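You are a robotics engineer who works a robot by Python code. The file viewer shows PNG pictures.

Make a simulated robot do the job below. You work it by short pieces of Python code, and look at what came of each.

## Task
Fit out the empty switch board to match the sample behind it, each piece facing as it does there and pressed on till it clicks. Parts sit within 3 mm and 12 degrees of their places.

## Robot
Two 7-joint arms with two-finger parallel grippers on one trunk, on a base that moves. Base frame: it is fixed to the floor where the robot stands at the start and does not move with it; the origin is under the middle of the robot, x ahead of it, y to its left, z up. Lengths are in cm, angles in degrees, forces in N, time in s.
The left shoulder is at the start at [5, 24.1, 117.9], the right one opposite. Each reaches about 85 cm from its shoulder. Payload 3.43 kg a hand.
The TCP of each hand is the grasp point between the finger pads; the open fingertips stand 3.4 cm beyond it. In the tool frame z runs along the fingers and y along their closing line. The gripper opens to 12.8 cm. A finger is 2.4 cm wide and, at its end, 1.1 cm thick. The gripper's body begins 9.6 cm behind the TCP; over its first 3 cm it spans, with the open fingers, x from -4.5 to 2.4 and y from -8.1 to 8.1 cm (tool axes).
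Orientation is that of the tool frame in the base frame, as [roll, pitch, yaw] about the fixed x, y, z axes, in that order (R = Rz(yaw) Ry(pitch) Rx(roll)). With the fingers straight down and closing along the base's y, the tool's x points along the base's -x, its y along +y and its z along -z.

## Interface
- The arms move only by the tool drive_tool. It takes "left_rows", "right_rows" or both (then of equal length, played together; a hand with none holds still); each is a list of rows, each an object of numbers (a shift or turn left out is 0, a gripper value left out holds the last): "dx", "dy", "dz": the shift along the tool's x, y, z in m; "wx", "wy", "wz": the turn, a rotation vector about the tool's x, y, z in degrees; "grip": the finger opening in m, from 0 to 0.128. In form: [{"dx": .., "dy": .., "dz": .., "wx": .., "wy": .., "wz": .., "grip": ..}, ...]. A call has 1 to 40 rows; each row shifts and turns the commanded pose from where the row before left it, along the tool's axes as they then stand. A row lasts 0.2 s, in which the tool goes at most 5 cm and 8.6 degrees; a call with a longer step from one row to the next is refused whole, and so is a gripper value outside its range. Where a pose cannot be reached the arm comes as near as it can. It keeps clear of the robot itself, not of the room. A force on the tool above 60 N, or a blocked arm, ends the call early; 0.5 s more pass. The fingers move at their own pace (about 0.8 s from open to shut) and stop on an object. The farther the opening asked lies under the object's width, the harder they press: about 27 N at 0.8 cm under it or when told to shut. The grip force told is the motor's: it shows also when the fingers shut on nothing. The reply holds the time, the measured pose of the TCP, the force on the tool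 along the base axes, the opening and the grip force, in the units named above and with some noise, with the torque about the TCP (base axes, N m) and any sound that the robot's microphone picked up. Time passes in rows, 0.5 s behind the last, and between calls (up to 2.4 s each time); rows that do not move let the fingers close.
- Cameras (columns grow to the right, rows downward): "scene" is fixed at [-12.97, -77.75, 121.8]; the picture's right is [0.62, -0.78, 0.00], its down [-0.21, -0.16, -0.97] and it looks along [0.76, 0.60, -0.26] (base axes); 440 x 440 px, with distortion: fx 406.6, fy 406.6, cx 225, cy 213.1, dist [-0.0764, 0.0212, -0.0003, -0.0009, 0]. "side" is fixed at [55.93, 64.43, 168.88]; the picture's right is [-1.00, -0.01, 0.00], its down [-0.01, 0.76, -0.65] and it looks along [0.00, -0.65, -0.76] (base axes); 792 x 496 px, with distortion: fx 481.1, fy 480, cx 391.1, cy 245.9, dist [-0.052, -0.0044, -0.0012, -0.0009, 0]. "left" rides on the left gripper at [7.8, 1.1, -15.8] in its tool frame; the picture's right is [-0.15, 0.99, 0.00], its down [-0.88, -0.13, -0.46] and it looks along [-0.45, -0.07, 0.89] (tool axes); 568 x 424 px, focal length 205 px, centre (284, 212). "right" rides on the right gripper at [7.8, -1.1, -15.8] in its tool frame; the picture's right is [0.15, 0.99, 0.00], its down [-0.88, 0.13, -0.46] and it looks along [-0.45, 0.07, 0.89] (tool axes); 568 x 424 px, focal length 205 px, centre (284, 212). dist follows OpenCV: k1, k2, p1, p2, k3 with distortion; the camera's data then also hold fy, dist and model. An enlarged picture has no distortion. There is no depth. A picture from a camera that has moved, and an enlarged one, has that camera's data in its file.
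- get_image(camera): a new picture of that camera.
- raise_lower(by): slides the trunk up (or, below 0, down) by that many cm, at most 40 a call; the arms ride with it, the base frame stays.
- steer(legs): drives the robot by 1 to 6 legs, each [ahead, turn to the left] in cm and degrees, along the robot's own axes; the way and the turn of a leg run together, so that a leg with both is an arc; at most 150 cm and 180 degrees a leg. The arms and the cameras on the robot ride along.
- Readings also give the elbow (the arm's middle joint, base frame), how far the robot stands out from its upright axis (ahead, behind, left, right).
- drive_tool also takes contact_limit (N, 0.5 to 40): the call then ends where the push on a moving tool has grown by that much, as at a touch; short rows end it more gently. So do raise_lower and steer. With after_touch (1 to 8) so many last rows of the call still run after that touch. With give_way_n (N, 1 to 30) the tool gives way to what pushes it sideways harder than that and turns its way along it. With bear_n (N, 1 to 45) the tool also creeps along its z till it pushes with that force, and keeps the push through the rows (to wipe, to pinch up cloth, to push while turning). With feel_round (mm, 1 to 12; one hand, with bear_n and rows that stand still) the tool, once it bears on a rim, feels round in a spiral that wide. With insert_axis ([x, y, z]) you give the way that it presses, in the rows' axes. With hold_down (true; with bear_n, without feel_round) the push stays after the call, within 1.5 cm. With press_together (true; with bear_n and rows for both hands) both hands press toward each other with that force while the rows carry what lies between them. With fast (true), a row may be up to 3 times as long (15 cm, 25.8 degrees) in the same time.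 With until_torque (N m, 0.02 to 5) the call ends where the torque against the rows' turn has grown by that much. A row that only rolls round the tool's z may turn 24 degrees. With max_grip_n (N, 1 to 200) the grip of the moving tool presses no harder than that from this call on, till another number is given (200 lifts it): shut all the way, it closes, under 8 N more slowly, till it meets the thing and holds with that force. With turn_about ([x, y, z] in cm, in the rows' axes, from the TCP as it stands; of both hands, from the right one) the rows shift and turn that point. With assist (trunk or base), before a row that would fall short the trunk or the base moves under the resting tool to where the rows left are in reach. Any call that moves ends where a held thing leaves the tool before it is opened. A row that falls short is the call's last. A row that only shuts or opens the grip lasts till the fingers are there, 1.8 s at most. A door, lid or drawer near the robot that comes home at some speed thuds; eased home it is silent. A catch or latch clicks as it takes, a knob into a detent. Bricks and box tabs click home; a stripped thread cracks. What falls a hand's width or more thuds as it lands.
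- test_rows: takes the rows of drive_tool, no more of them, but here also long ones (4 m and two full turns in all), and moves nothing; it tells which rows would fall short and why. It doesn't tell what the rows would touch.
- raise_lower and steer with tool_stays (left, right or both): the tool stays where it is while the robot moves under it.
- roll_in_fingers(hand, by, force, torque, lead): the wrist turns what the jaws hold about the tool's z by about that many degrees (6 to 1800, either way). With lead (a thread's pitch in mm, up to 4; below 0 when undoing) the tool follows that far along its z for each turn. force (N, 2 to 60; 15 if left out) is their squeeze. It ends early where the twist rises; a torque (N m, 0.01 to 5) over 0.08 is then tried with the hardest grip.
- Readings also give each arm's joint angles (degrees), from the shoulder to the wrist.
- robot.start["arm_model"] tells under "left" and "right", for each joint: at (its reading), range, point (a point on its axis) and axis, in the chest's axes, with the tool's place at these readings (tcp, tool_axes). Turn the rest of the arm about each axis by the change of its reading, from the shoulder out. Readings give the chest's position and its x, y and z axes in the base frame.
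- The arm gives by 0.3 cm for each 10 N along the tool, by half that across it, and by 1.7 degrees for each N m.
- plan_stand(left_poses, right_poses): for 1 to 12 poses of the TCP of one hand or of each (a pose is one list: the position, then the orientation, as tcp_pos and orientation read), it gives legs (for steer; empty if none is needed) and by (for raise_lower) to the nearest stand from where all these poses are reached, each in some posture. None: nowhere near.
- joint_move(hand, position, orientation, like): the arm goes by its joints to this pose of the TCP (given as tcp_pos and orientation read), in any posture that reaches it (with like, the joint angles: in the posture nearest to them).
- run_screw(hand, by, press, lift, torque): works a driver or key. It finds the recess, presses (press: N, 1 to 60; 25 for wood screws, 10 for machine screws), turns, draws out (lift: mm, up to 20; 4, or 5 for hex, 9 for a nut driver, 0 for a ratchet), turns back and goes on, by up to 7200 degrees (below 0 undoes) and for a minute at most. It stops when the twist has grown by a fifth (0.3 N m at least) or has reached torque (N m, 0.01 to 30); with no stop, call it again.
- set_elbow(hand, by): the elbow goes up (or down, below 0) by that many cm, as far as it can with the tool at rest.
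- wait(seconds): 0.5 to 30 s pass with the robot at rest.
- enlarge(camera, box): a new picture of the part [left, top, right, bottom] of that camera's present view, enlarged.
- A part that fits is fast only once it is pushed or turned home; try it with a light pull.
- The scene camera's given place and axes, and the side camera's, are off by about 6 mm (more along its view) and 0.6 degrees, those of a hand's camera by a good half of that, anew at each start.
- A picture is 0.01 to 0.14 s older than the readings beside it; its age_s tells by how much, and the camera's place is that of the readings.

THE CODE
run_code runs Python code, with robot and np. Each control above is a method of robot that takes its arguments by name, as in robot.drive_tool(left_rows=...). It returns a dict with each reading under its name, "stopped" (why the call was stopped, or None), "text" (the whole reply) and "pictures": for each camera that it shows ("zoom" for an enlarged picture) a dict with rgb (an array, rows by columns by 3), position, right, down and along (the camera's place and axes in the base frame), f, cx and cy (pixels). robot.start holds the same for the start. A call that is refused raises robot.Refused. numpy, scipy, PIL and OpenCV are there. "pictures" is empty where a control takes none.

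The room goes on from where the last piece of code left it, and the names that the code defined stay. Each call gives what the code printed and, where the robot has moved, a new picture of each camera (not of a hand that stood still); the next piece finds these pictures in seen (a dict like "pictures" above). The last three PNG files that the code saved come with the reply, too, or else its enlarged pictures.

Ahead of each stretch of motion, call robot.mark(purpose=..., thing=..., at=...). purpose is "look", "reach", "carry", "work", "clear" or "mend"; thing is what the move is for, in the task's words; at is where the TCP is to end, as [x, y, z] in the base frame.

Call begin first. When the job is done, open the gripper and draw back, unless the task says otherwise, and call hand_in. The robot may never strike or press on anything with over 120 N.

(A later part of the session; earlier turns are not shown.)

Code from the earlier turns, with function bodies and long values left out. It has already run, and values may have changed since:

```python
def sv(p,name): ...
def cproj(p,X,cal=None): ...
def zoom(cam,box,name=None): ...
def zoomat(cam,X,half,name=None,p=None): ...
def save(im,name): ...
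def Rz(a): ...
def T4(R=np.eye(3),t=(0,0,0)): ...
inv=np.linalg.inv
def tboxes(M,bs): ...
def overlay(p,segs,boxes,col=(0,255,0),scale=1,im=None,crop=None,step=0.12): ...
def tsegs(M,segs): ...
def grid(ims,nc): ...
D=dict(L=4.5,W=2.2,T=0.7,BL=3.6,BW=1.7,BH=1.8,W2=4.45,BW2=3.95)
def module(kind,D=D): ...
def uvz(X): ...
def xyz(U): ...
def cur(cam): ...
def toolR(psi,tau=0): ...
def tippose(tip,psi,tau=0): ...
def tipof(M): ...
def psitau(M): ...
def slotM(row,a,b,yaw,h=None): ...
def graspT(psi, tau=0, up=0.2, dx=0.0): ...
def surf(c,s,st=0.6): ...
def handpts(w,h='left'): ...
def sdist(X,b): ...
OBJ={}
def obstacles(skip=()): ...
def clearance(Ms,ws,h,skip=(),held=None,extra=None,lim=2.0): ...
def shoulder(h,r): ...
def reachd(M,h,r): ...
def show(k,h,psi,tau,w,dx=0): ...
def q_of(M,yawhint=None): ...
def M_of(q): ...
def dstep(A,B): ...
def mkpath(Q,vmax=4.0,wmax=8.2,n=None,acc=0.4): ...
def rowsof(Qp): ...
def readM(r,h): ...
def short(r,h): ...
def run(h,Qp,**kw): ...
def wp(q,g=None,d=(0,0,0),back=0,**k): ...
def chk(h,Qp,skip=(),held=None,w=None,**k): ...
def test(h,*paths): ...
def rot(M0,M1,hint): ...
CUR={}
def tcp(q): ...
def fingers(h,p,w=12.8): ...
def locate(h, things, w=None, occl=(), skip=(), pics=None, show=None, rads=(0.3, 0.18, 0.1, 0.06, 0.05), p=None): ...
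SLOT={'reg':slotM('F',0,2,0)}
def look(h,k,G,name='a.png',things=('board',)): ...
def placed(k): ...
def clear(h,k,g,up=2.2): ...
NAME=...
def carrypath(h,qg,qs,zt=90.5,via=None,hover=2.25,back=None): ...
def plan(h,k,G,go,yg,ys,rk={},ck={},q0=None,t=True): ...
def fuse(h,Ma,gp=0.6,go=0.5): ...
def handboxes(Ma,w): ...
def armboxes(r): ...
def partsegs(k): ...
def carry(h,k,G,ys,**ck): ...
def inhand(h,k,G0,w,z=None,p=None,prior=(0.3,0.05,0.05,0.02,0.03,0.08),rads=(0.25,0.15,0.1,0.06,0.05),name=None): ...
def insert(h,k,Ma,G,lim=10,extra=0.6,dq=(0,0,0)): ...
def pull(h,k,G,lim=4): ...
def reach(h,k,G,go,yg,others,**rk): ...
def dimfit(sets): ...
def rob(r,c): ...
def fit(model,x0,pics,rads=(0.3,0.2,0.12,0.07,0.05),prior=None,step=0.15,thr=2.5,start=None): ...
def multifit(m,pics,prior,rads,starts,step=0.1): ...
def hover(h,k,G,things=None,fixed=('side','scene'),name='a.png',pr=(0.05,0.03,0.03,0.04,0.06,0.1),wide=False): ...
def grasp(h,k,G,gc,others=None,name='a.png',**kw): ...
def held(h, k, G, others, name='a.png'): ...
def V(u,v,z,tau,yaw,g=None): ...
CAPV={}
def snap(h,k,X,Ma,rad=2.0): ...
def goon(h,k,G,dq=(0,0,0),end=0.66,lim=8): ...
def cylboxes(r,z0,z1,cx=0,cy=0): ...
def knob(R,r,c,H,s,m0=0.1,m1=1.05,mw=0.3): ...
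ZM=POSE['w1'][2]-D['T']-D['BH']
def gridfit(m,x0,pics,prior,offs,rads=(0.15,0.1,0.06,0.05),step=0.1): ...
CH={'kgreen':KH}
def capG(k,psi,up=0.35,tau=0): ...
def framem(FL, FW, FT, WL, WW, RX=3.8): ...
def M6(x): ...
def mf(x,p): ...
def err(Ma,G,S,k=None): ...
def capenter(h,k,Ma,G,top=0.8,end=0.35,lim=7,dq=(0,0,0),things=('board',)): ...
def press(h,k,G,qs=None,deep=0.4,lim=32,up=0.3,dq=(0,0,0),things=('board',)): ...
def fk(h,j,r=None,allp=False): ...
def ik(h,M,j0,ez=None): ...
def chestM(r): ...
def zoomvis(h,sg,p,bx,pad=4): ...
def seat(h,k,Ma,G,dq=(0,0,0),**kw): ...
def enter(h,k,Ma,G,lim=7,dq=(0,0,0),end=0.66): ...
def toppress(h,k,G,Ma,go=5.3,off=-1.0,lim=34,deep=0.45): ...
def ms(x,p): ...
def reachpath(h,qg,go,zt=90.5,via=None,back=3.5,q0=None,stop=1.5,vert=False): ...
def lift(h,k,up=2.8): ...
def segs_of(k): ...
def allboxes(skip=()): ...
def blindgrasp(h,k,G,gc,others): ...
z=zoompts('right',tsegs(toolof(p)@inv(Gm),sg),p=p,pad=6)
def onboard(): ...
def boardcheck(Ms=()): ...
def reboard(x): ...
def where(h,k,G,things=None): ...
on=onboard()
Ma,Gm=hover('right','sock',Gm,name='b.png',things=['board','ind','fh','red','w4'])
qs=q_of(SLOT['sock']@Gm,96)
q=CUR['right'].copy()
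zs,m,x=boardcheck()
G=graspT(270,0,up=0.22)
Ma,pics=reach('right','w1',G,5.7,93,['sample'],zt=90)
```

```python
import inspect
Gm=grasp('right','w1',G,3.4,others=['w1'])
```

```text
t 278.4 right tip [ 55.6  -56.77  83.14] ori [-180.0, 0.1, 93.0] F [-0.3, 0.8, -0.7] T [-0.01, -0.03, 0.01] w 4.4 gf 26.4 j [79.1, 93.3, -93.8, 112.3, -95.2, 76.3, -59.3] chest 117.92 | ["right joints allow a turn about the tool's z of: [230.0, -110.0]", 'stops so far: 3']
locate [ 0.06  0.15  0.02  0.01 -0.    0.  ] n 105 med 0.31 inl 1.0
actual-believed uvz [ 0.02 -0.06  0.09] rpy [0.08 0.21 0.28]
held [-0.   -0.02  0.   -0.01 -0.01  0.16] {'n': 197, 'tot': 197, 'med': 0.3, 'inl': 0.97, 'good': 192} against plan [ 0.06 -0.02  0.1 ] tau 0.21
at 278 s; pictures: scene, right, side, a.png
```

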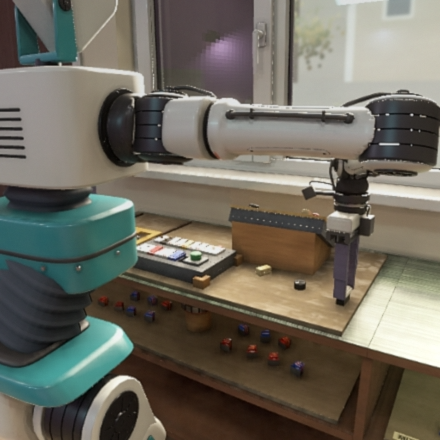

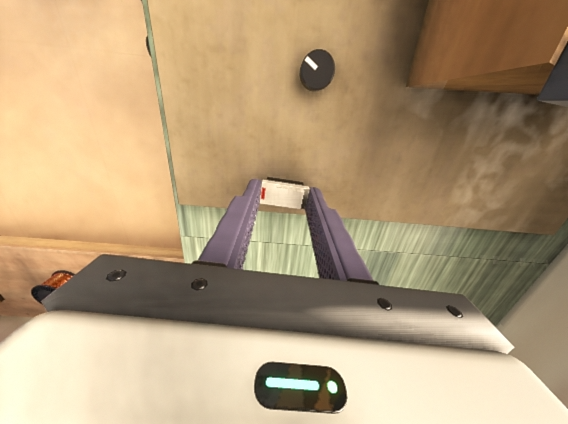

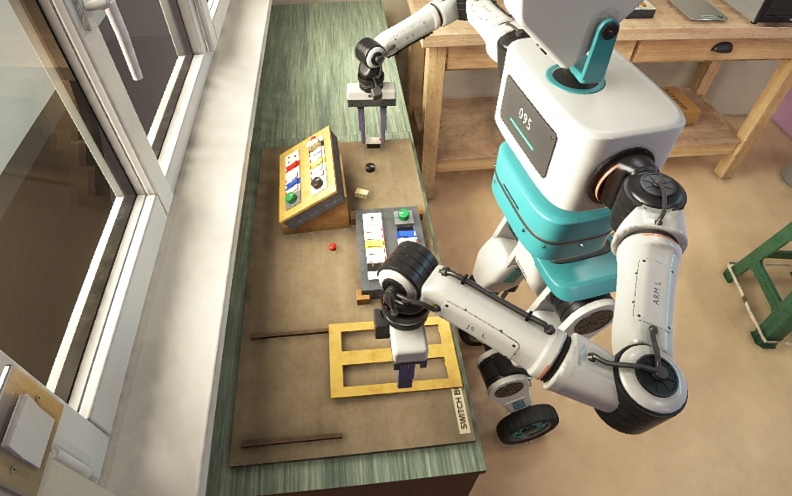

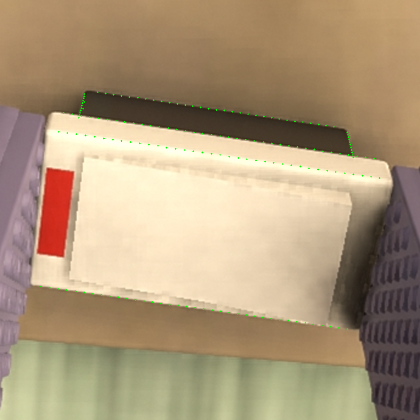

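```python
r=carry('right','w1',Gm,96,zt=91.3,hover=3.0)
zs,m,x=boardcheck();reboard(x)
Ma,Gm=hover('right','w1',Gm,things=['board','blue','w6','dim','yel','w2','w3','reg'])
```

```text
14 rows; clearance {'kgreen': (1.03, 12.5), 'dim': (0.55, 14.0), 'blue': (0.49, 14.0), 'board': (1.23, 14.0)} reach 37.4
t 281.5 right tip [ 50.68 -19.44  88.11] ori [-179.8, 0.2, 96.4] F [-0.4, -0.6, -0.5] T [0.02, 0.04, 0.0] w 4.4 gf 26.7 j [89.9, 33.6, -95.3, 124.0, -92.8, 85.8, 8.0] chest 117.87 | ["right joints allow a turn about the tool's z of: [160.0, -180.0]", 'stops so far: 3']
board moved by [-0.     0.003  0.012] -0.01 {'n': 989, 'tot': 1104, 'med': 0.32, 'inl': 0.9, 'good': 889}
locate [ 0.05  0.04  0.05 -0.02 -0.02 -0.01] n 712 med 0.52 inl 1.0
all cams [ 0.03 -0.02 -0.07 -0.   -0.07  0.04] {'n': 364, 'tot': 385, 'med': 0.35, 'inl': 0.95, 'good': 347}
part against slot: body bottom [0.12 0.09 1.33] rpy [ 0.13 -0.24  0.09]
at 282 s; pictures: scene, right, side, a.png
```

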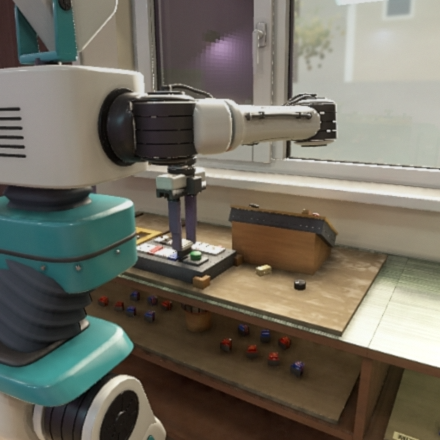

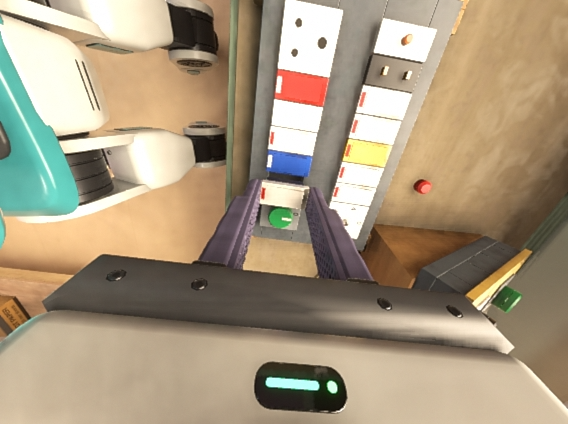

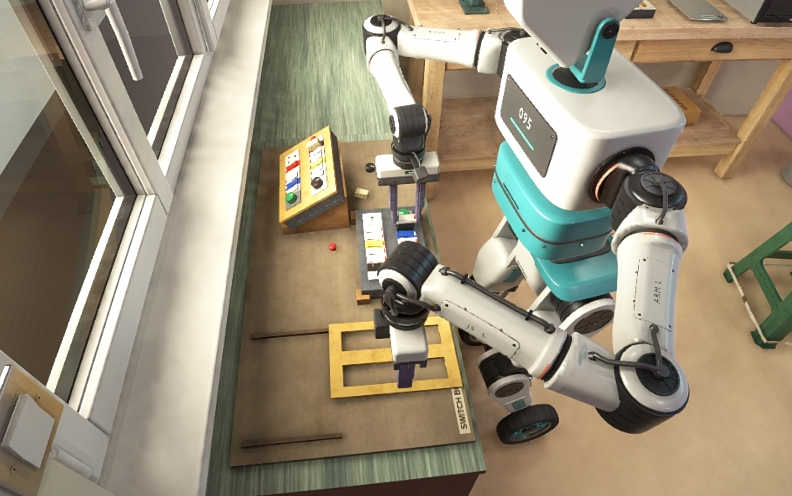

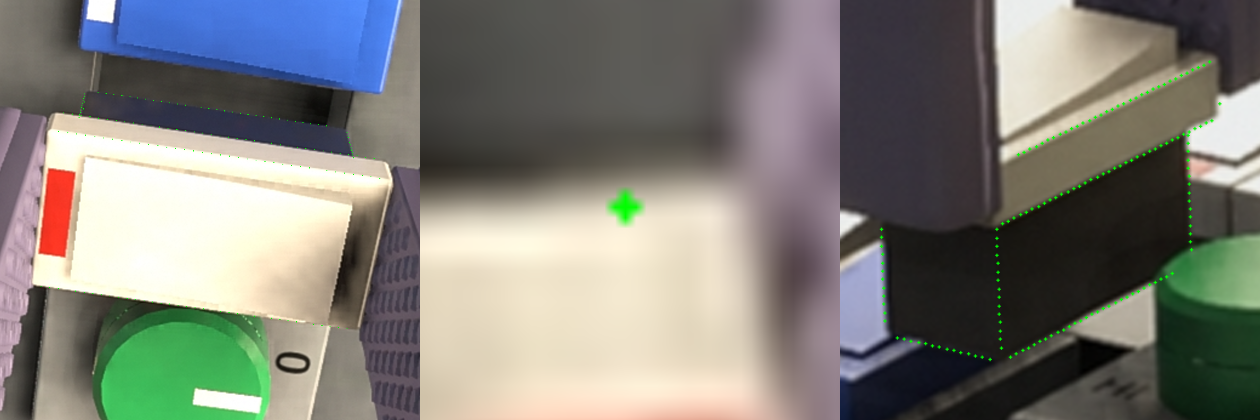

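```python
r,Ma,qs=enter('right','w1',Ma,Gm,lim=9,end=0.75)
print(r['stopped'],r.get('sound'))
```

```text
t 283.6 right tip [ 50.81 -19.52  86.6 ] ori [179.9, 0.0, 96.4] F [-3.6, 0.4, 2.6] T [0.05, 0.1, 0.05] w 4.4 gf 27.0 j [88.0, 33.6, -96.6, 123.6, -95.7, 84.4, 7.9] chest 117.87 | ["right joints allow a turn about the tool's z of: [160.0, -180.0]", 'stops so far: 3', "stopped in row 8 (right hand): the force on the tool changed by as much as was asked; the commanded pose now lies on the row's line, as far along as the tool got"]
locate [-0.05 -0.01  0.03 -0.02 -0.02 -0.01] n 676 med 0.51 inl 1.0
part against slot: body bottom [-0.06 -0.05 -0.2 ] rpy [-0.22  0.14  0.14]
stopped in row 8 (right hand): the force on the tool changed by as much as was asked; the commanded pose now lies on the row's line, as far along as the tool got None
at 284 s; pictures: scene, right, side, 823_zoom.png, 824_zoom.png, 825_zoom.png
```

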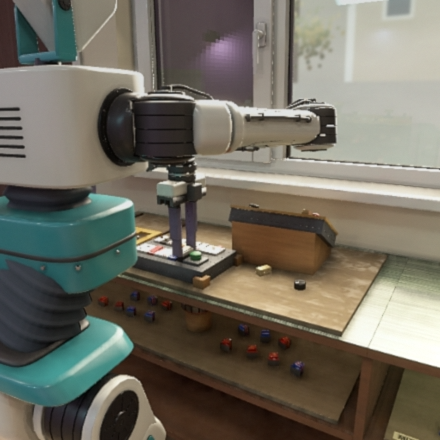

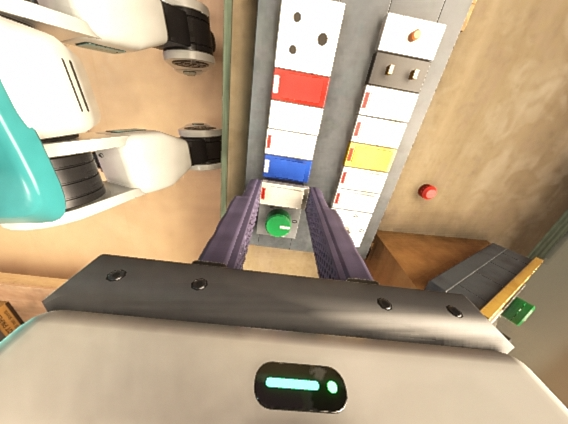

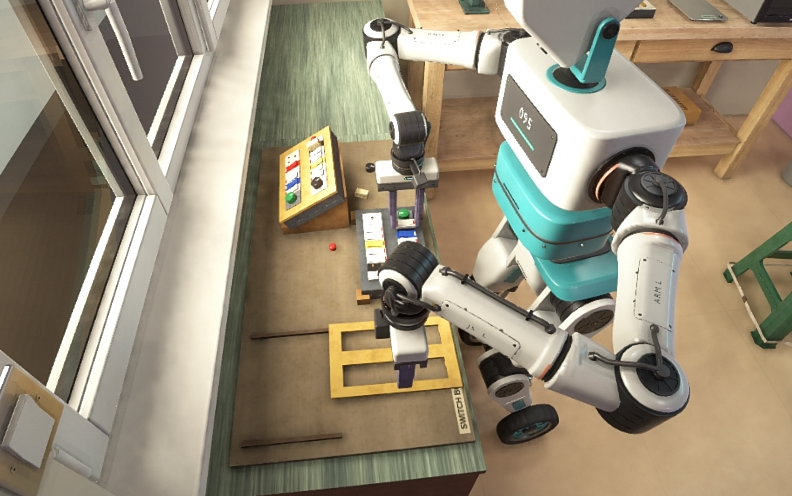

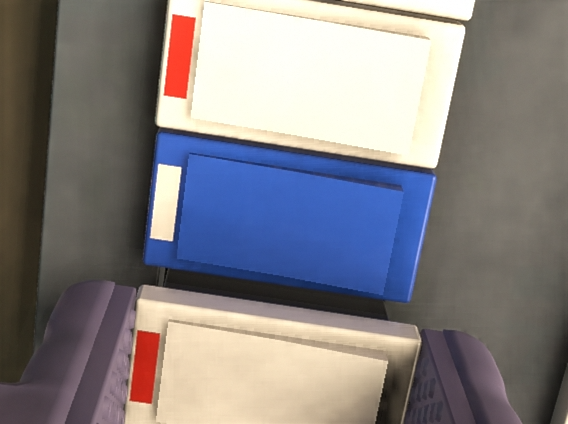

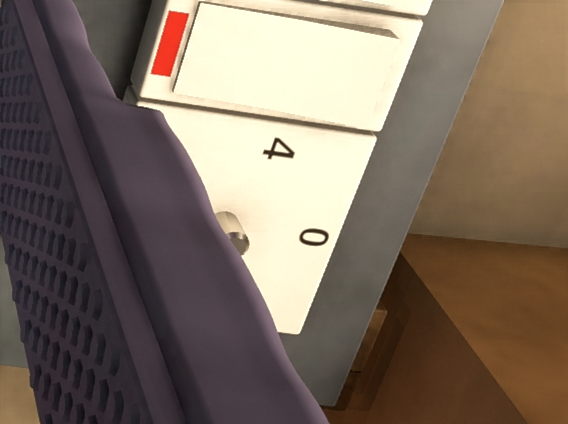

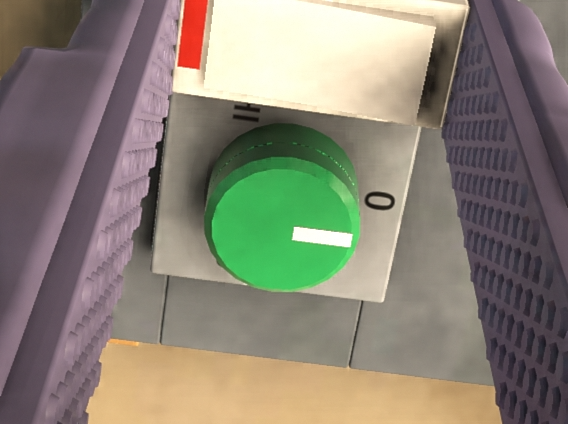

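```python
sv(zoomat('scene',SLOT['w1'][:3,3],37),'c.png')
Ma,Gm2=hover('right','w1',Gm,things=['board','blue','w6','dim','yel','w2','w3','reg'])
print(uvz(qs[:3]),uvz(CUR['right'][:3]))
```

```text
locate [-0.04 -0.02  0.01 -0.02 -0.02 -0.02] n 687 med 0.5 inl 1.0
all cams [-0.   -0.02  0.01  0.01 -0.03  0.03] {'n': 262, 'tot': 277, 'med': 0.39, 'inl': 0.9, 'good': 235}
part against slot: body bottom [-0.04 -0.04 -0.22] rpy [-0.19  0.14  0.09]
[ 50.83155104 -19.43824243  85.02680889] [ 50.83155104 -19.43824243  86.63902743]
at 284 s; pictures: c.png, a.png
```

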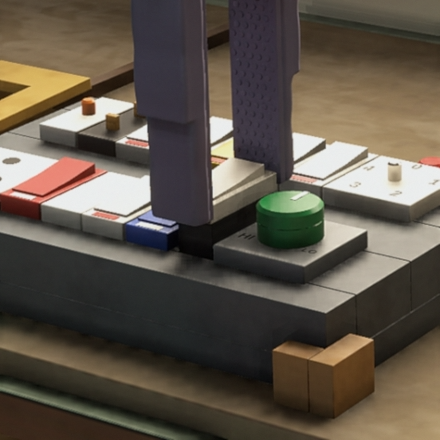

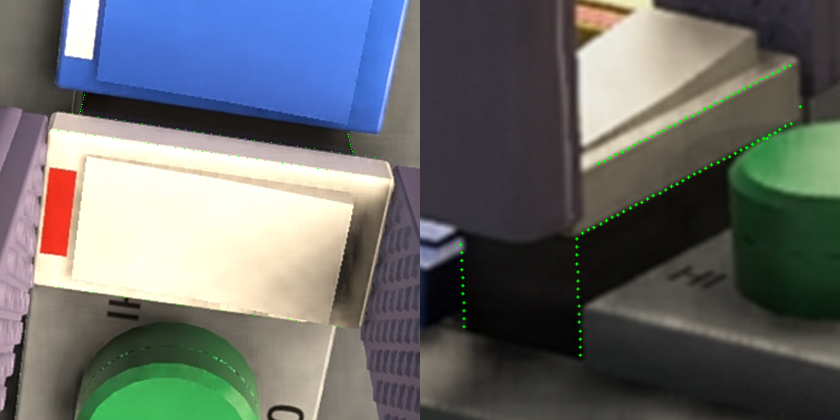

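```python
def goon2(h,k,G,dq=(0,0,0),end=0.66,lim=8):
    q=CUR[h].copy();qs=q_of(SLOT[k]@G,q[5]);qs[:2]=q[:2];qs=wp(qs,d=dq);z0=q[2]-qs[2]
    zs=np.linspace(z0-0.1,end,max(2,int(np.ceil((z0-end)/0.3))+1))
    r=run(h,np.array([q]+[wp(qs,d=(0,0,z)) for z in zs]),contact_limit=lim)
    Ma=where(h,k,G);q=q_of(Ma,qs[5])
    CUR[h]=np.r_[qs[:2],q[2] if r['stopped'] else 0.5*(qs[2]+end)+0.5*(q[2]-0.03*r[h+'_contact_force'][2]),qs[3:]]
    return r,Ma
r,Ma=goon2('right','w1',Gm,dq=xyz([-0.08,-0.03,0]),end=0.75,lim=9)
sv(zoomat('scene',SLOT['w1'][:3,3],37),'c.png')
```

```text
t 284.9 right tip [ 50.82 -19.54  86.61] ori [179.7, 0.0, 96.4] F [0.2, 0.4, 1.6] T [0.01, -0.01, 0.0] w 4.4 gf 26.8 j [88.0, 33.5, -96.5, 123.7, -95.9, 84.6, 8.2] chest 117.86 | ["right joints allow a turn about the tool's z of: [160.0, -180.0]", 'stops so far: 3', "stopped in row 4 (right hand): the force on the tool changed by as much as was asked; the commanded pose now lies on the row's line, as far along as the tool got"]
locate [-0.02  0.09 -0.01 -0.02 -0.02  0.  ] n 687 med 0.52 inl 1.0
part against slot: body bottom [-0.06 -0.02 -0.18] rpy [-0.07  0.31  0.05]
at 285 s; pictures: scene, side, c.png
```

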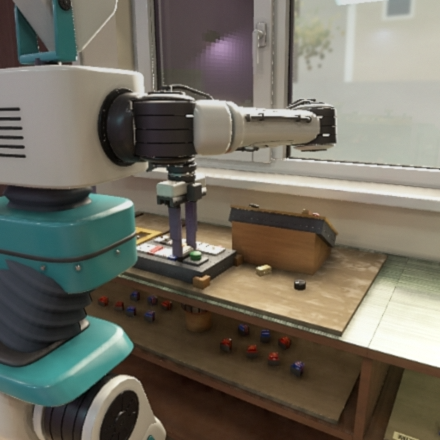

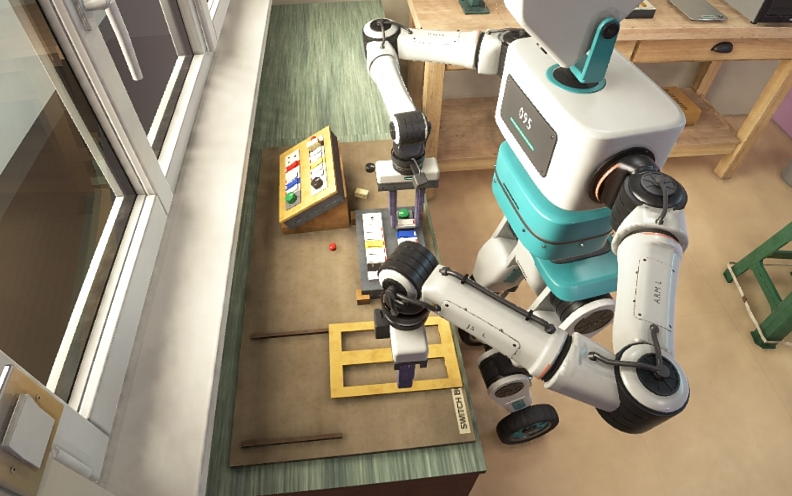

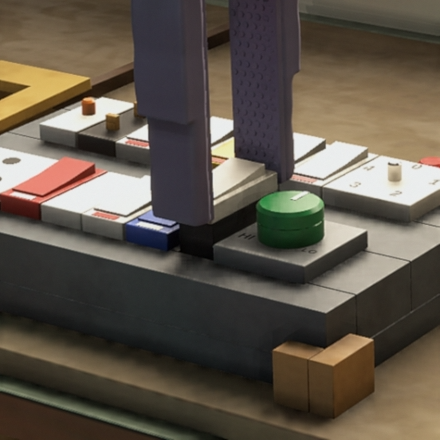

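```python
print(D)
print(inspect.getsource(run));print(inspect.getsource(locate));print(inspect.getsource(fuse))
print(SLOT['w1'].round(3));print(SLOT['blue'].round(3))
z=zoom('right',[245,160,325,220]);sv(z,'a.png')
Ma,Gm2=hover('right','w1',Gm,things=['board','blue','w6','dim','yel','w2','w3','reg'],name='b.png')
```

```text
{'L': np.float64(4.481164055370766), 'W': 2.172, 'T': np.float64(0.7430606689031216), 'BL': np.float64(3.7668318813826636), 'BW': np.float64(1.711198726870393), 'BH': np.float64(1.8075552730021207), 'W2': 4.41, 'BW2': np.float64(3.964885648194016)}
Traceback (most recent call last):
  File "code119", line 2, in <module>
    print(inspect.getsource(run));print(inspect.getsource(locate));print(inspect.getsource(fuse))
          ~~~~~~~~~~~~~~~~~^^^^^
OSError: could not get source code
at 285 s; pictures: none, as the robot has not moved
```

```python
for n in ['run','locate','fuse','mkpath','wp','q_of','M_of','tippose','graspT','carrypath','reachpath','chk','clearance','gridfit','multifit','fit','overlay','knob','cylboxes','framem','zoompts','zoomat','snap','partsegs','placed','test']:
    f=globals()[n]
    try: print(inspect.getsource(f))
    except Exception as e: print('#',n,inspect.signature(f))
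print(SLOT['w1'].round(3));print(SLOT['blue'].round(3))
z=zoom('right',[245,160,325,220]);sv(z,'a.png')
Ma,Gm2=hover('right','w1',Gm,things=['board','blue','w6','dim','yel','w2','w3','reg'],name='b.png')
```

```text
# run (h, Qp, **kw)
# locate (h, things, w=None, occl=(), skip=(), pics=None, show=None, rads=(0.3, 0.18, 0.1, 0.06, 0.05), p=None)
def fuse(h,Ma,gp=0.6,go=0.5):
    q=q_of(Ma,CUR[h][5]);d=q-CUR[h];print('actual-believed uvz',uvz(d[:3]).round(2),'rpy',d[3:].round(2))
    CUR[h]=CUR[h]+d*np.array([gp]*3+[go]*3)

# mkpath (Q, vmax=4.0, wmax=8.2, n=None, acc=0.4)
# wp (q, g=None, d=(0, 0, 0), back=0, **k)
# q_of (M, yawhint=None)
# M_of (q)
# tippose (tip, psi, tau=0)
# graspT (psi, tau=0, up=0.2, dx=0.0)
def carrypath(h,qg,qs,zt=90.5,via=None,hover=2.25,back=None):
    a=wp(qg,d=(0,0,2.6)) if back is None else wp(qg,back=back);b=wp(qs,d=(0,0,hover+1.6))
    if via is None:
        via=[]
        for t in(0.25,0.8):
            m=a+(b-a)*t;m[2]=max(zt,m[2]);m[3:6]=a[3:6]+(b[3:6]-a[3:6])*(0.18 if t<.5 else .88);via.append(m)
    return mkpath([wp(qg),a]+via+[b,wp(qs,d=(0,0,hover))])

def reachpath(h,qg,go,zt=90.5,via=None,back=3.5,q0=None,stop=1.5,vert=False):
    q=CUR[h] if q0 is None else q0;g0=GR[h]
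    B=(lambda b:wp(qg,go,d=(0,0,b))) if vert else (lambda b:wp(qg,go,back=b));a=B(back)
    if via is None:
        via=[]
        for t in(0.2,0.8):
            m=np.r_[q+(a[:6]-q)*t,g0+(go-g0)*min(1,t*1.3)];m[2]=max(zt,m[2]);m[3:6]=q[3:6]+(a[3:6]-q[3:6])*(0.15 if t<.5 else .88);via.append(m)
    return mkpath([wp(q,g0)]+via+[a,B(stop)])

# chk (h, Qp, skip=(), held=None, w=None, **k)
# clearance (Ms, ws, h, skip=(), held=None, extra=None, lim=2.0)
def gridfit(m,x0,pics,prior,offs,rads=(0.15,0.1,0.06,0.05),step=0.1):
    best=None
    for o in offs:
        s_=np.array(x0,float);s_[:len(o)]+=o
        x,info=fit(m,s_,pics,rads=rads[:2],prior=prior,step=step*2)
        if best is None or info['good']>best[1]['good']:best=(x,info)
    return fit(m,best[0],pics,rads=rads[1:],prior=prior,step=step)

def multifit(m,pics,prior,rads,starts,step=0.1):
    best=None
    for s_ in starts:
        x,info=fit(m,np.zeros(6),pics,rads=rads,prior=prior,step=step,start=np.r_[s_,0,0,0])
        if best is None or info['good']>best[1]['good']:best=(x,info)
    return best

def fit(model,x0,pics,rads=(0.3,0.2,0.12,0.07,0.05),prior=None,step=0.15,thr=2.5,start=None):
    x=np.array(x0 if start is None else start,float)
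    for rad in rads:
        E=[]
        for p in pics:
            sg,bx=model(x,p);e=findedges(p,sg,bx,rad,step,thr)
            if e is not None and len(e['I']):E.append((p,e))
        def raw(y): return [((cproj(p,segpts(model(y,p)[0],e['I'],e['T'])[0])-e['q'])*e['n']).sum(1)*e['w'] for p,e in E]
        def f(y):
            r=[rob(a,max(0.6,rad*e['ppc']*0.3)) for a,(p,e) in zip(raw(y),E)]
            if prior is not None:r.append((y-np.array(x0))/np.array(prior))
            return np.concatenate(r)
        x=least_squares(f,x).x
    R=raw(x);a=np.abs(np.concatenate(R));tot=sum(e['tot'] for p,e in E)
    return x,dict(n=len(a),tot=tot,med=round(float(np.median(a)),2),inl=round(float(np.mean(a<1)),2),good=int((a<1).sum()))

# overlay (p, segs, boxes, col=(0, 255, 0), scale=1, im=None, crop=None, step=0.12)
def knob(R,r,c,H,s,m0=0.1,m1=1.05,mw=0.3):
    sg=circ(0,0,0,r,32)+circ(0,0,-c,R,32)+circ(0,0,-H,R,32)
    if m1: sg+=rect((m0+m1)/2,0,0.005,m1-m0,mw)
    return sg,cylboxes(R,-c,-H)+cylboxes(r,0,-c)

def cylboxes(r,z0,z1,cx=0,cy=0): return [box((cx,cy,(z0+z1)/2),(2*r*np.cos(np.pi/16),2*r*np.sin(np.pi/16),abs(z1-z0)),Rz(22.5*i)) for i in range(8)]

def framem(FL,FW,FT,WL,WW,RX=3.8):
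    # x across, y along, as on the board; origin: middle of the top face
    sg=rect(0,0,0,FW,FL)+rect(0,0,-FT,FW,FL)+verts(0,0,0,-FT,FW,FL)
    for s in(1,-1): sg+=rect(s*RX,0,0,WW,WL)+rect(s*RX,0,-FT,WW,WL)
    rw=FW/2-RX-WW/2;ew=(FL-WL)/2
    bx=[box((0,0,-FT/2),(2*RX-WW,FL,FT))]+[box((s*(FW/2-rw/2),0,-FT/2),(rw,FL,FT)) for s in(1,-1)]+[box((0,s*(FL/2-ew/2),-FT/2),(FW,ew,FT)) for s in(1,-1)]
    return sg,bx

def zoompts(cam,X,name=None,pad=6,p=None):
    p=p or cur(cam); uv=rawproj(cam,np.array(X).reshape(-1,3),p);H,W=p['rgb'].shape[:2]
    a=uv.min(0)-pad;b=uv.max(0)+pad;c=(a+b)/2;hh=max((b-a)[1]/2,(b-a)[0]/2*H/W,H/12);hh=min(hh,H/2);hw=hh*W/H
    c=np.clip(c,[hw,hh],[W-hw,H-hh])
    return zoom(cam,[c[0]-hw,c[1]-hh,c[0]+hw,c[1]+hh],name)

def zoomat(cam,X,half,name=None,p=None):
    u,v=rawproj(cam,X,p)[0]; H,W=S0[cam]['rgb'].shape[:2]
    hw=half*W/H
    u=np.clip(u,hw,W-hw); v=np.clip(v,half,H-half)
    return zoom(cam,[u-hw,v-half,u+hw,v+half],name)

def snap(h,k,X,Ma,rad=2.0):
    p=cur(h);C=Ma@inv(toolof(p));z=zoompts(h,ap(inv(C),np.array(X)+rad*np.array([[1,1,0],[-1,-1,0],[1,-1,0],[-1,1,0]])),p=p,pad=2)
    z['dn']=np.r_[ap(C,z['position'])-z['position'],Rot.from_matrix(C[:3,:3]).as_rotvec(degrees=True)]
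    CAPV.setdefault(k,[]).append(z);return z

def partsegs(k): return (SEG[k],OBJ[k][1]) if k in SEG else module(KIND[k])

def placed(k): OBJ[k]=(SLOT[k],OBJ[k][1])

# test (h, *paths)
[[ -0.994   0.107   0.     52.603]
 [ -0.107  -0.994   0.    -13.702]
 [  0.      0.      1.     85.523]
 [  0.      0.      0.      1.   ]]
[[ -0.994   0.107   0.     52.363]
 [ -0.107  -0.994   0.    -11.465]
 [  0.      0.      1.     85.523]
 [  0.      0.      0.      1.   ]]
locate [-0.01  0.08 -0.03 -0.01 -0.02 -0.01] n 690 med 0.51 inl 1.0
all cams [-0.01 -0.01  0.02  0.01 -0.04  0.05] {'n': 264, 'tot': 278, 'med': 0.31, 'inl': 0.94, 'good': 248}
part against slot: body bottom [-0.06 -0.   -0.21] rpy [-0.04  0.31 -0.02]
at 285 s; pictures: a.png, b.png
```

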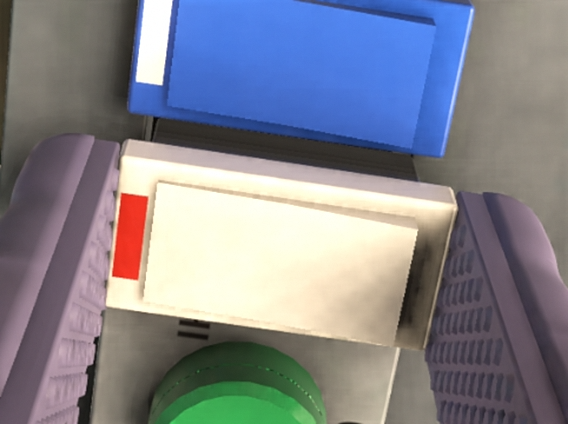

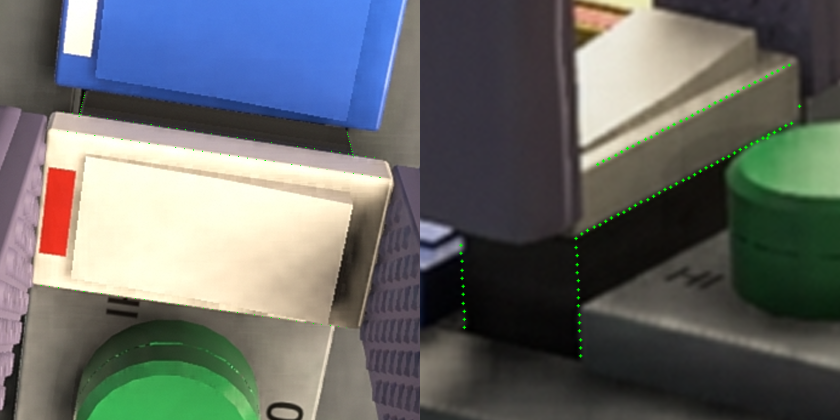

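```python
q=CUR['right'].copy();qs=q_of(SLOT['w1']@Gm,q[5]);qs[:2]=q[:2];qs=wp(qs,d=xyz([-0.085,0,0]));z0=q[2]-qs[2];print(z0)
P=np.array([q]+[wp(qs,d=(0,0,z)) for z in (z0+0.06,z0-0.05,z0-0.3,z0-0.58,0.75)])
r=run('right',P,contact_limit=9)
Ma=where('right','w1',Gm);q=q_of(Ma,qs[5]);end=0.75
CUR['right']=np.r_[qs[:2],q[2] if r['stopped'] else 0.5*(qs[2]+end)+0.5*(q[2]-0.03*r['right_contact_force'][2]),qs[3:]]
sv(zoomat('scene',SLOT['w1'][:3,3],37),'c.png')
```

```text
1.6301717379942886
t 286.3 right tip [ 50.99 -19.37  85.78] ori [179.8, -0.1, 96.5] F [-1.0, -1.0, 3.0] T [-0.01, 0.02, -0.04] w 4.4 gf 27.1 j [87.0, 33.5, -97.3, 123.6, -97.3, 83.9, 8.2] chest 117.87 | ["right joints allow a turn about the tool's z of: [160.0, -180.0]", 'stops so far: 3']
locate [ 0.11  0.07  0.08  0.   -0.03 -0.06] n 682 med 0.53 inl 1.0
part against slot: body bottom [-0.01 -0.   -1.09] rpy [-0.09  0.26  0.17]
at 286 s; pictures: scene, right, side, c.png
```

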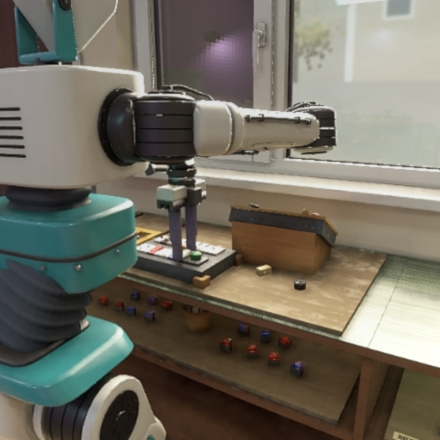

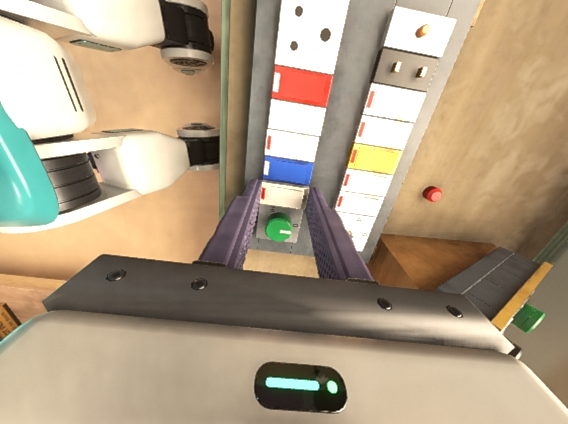

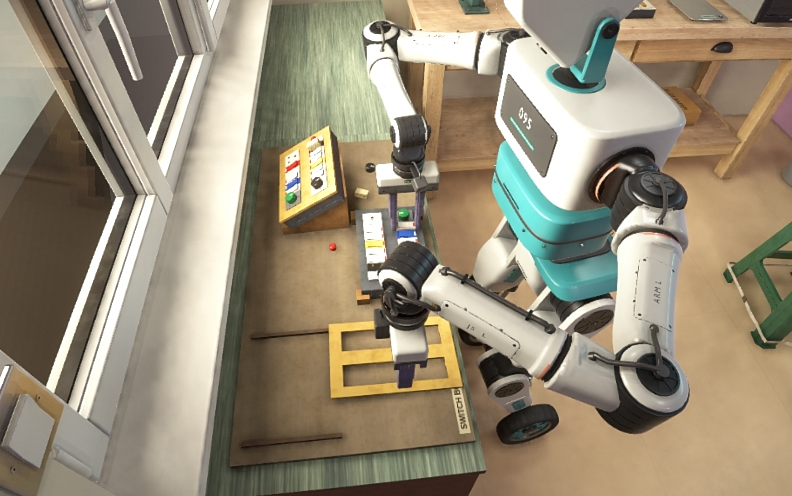

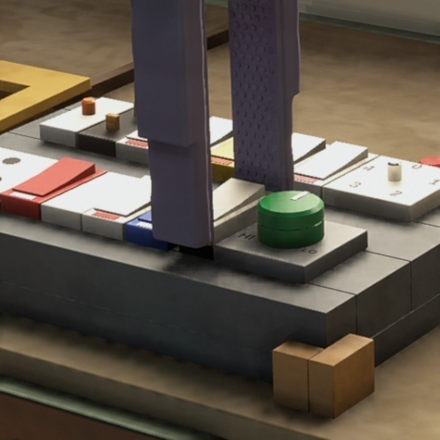

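```python
r=toppress('right','w1',Gm,Ma)
```

```text
t 288.5 right tip [ 49.89 -19.36  87.1 ] ori [179.7, -0.1, 96.4] F [0.5, 0.9, -0.4] T [-0.01, 0.01, 0.0] w 0.04 gf 21.2 j [88.3, 33.5, -95.9, 125.7, -95.5, 85.2, 10.1] chest 117.87 | ["right joints allow a turn about the tool's z of: [160.0, -180.0]", 'stops so far: 3']
t 290.5 right tip [ 49.89 -19.35  85.9 ] ori [179.4, -0.1, 96.5] F [-2.9, -2.5, 12.7] T [-0.12, -0.1, -0.05] w 0.04 gf 20.7 j [86.8, 33.2, -97.2, 125.2, -97.9, 84.3, 10.3] chest 117.93 | ["right joints allow a turn about the tool's z of: [160.0, -180.0]", 'heard: snap', 'stops so far: 3']
locate [ 0.03  0.04  0.14  0.01 -0.   -0.01] n 185 med 0.13 inl 1.0
tip against the head top [-0.81  0.    0.42]
at 290 s; pictures: scene, right, side, c.png
```

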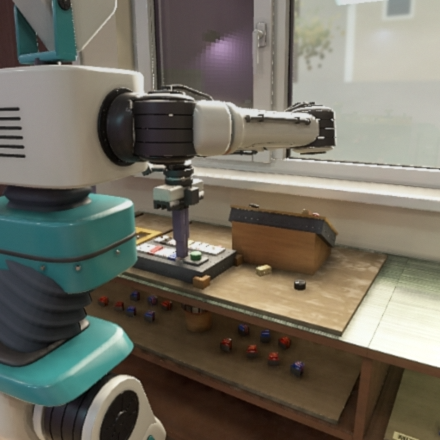

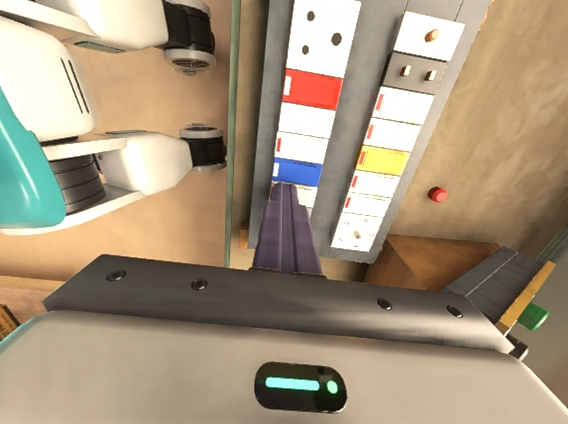

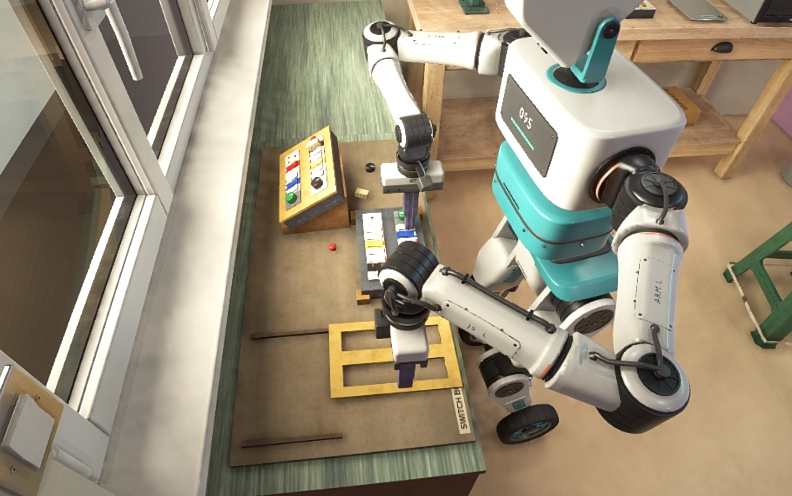

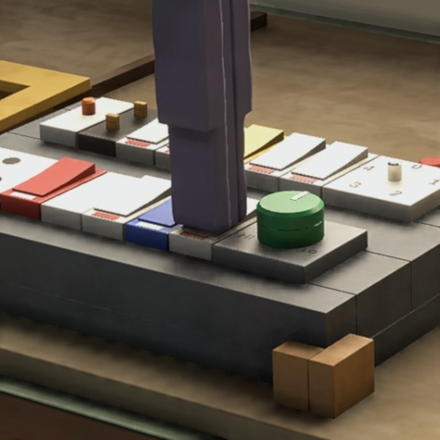

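```python
r=lift('right','w1')
for k in ['kblack','fuse','lens','kgreen']:
    print(k,len(CAPV.get(k,[])),[ (z['cam'],np.round(z['position'],1),round(z['f'])) for z in CAPV.get(k,[])]);print(OBJ[k][0].round(2))
print(CH,NAME)
from PIL import Image
def arr(z): return Image.fromarray(z['rgb']).resize((284,212))
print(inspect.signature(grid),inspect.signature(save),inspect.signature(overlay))
for k,n in zip(['kblack','fuse','lens'],'abc'):
    ims=[arr(z) for z in CAPV[k]];W=4;H=(len(ims)+3)//4
    o=Image.new('RGB',(284*W,212*H))
    for i,im in enumerate(ims): o.paste(im,(284*(i%W),212*(i//W)))
    o.save(n+'.png')
```

```text
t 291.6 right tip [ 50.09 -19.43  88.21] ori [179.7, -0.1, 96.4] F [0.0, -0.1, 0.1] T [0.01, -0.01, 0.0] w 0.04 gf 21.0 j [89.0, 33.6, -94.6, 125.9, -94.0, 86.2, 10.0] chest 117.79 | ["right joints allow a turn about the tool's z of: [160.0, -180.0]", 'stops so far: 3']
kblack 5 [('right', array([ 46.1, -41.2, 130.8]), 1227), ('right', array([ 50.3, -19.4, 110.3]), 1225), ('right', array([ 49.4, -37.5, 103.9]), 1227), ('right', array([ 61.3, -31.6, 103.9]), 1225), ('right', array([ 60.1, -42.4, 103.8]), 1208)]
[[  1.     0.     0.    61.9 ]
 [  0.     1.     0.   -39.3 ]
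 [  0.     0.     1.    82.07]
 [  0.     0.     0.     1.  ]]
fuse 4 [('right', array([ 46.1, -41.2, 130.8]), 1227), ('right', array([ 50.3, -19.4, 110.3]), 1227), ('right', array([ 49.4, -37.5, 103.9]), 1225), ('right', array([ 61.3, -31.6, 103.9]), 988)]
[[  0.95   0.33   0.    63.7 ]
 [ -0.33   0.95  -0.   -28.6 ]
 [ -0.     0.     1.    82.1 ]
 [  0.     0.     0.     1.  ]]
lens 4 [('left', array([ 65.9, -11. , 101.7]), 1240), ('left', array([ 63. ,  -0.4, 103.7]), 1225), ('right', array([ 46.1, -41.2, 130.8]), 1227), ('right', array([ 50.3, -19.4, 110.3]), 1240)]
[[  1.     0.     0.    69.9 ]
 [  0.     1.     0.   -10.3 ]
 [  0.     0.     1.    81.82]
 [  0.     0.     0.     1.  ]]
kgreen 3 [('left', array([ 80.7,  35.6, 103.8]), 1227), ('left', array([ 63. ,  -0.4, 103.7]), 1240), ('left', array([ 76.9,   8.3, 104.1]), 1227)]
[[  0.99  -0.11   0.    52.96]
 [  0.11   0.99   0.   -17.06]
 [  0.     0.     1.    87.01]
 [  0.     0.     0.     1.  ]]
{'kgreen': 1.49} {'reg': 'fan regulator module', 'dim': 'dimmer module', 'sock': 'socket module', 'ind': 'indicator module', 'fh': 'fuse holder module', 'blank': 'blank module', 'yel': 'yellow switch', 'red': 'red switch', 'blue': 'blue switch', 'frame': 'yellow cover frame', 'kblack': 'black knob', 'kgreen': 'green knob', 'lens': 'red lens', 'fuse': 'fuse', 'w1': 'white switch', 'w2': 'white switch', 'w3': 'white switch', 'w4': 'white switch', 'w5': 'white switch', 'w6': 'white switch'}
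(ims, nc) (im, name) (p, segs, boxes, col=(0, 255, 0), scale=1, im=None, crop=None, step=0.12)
at 292 s; pictures: scene, right, side, a.png, b.png, c.png
```

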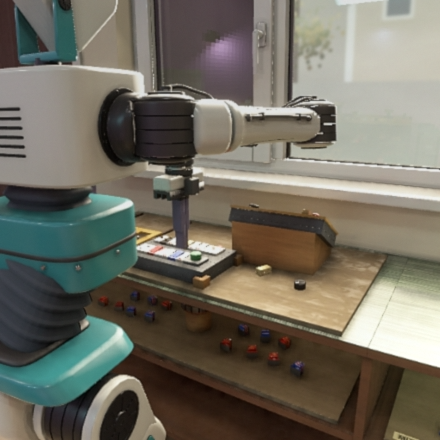

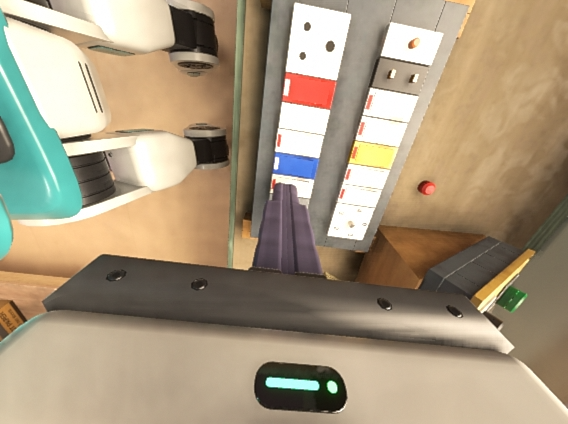

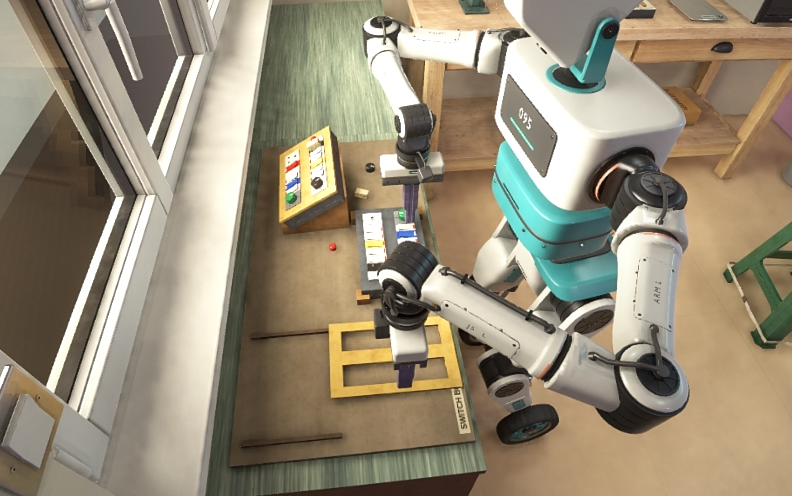

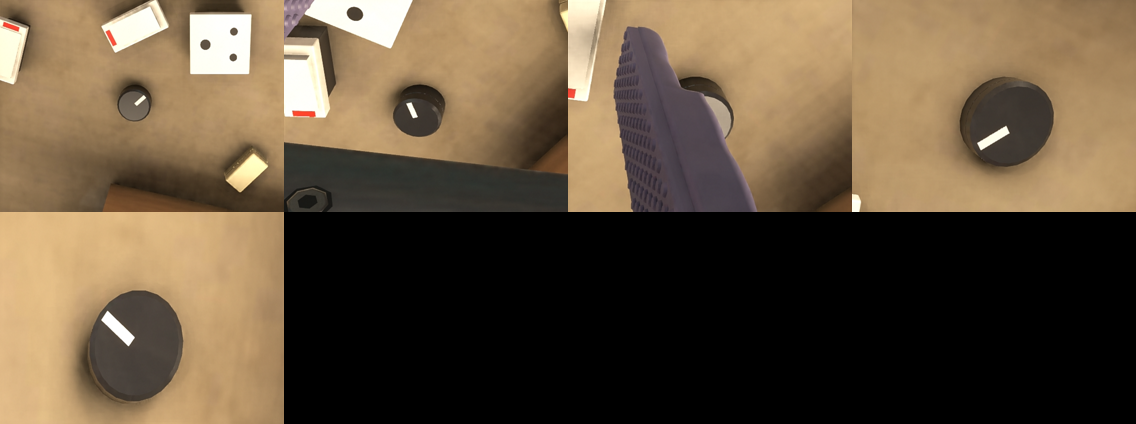

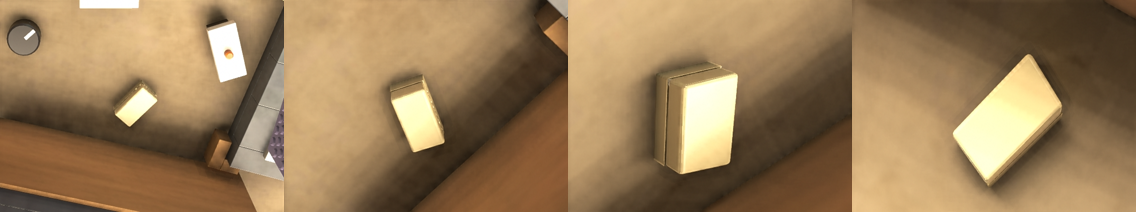

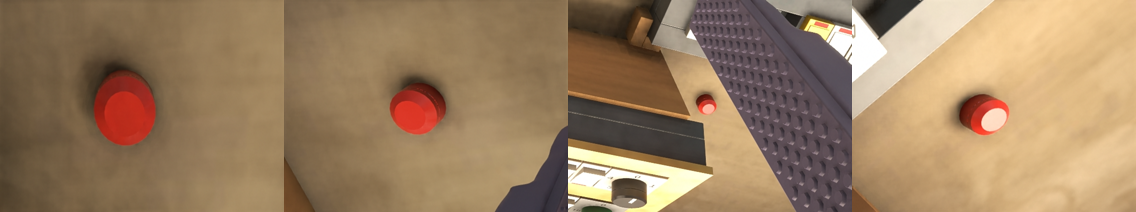

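```python
for k in ['reg','dim','ind','fh','kgreen']: print(k,uvz(SLOT[k][:3,3]).round(2),np.degrees(np.arctan2(SLOT[k][1,0],SLOT[k][0,0])).round(2))
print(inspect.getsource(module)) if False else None
Ma,pics=locate('right',['board','ind','fh','yel','red','blue','reg','dim'],w=0);fuse('right',Ma,0.9,0.5)
z=snap('right','lens',OBJ['lens'][0][:3,3],Ma)
KH=1.49
ks=[CAPV['kblack'][i] for i in (0,1,3,4)]
fx=[zoomat('side',[61.9,-39.3,82],41),zoomat('scene',[61.9,-39.3,82],37)]
# mark direction from the bright pixels
for z in ks:
    im=z['rgb'].astype(float);c=cproj(z,np.array([[61.9,-39.3,ZM+KH]]))[0];print(c.round(1))
def mk(y,p):
    sg,bx=knob(1.347,1.204,0.159,KH,0,0.214,1.223,0.273);M=T4(Rz(y[3]),y[:3]);return tsegs(M,sg),tboxes(M,bx)
best=None
for yaw in range(110,180,10):
    x,info=gridfit(mk,[61.9,-39.3,ZM+KH,yaw],ks+fx,(1,1,0.05,30),[(0,0),(0.2,0),(-0.2,0),(0,0.2),(0,-0.2)],rads=(0.25,0.15,0.08,0.05))
    print(yaw,x.round(2),info)
    if best is None or info['good']>best[1]['good']:best=(x,info)
xk=best[0]
save(grid([overlay(z,*mk(xk,z),scale=3,crop=330) for z in ks+fx],3),'a.png')
```

```text
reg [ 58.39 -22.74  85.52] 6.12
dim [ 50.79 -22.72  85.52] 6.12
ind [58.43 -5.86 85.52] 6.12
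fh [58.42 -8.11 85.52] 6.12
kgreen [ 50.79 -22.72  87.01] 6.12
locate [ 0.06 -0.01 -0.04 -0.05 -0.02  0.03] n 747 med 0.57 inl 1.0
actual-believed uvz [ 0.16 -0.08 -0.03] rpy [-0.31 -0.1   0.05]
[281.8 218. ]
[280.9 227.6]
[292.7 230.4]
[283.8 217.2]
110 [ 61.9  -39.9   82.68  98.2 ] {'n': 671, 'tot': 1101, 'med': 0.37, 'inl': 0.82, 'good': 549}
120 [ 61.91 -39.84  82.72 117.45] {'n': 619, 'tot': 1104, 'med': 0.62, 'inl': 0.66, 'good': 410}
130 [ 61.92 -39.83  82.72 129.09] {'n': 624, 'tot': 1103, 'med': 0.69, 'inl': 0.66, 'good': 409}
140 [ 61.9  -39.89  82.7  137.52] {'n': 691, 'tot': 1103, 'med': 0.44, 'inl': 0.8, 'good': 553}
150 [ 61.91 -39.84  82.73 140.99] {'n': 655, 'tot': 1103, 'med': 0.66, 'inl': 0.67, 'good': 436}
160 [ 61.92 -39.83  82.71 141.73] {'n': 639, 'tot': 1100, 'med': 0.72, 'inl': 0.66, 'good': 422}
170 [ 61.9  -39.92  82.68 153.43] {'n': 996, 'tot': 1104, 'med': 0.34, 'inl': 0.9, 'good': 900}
at 292 s; pictures: a.png
```

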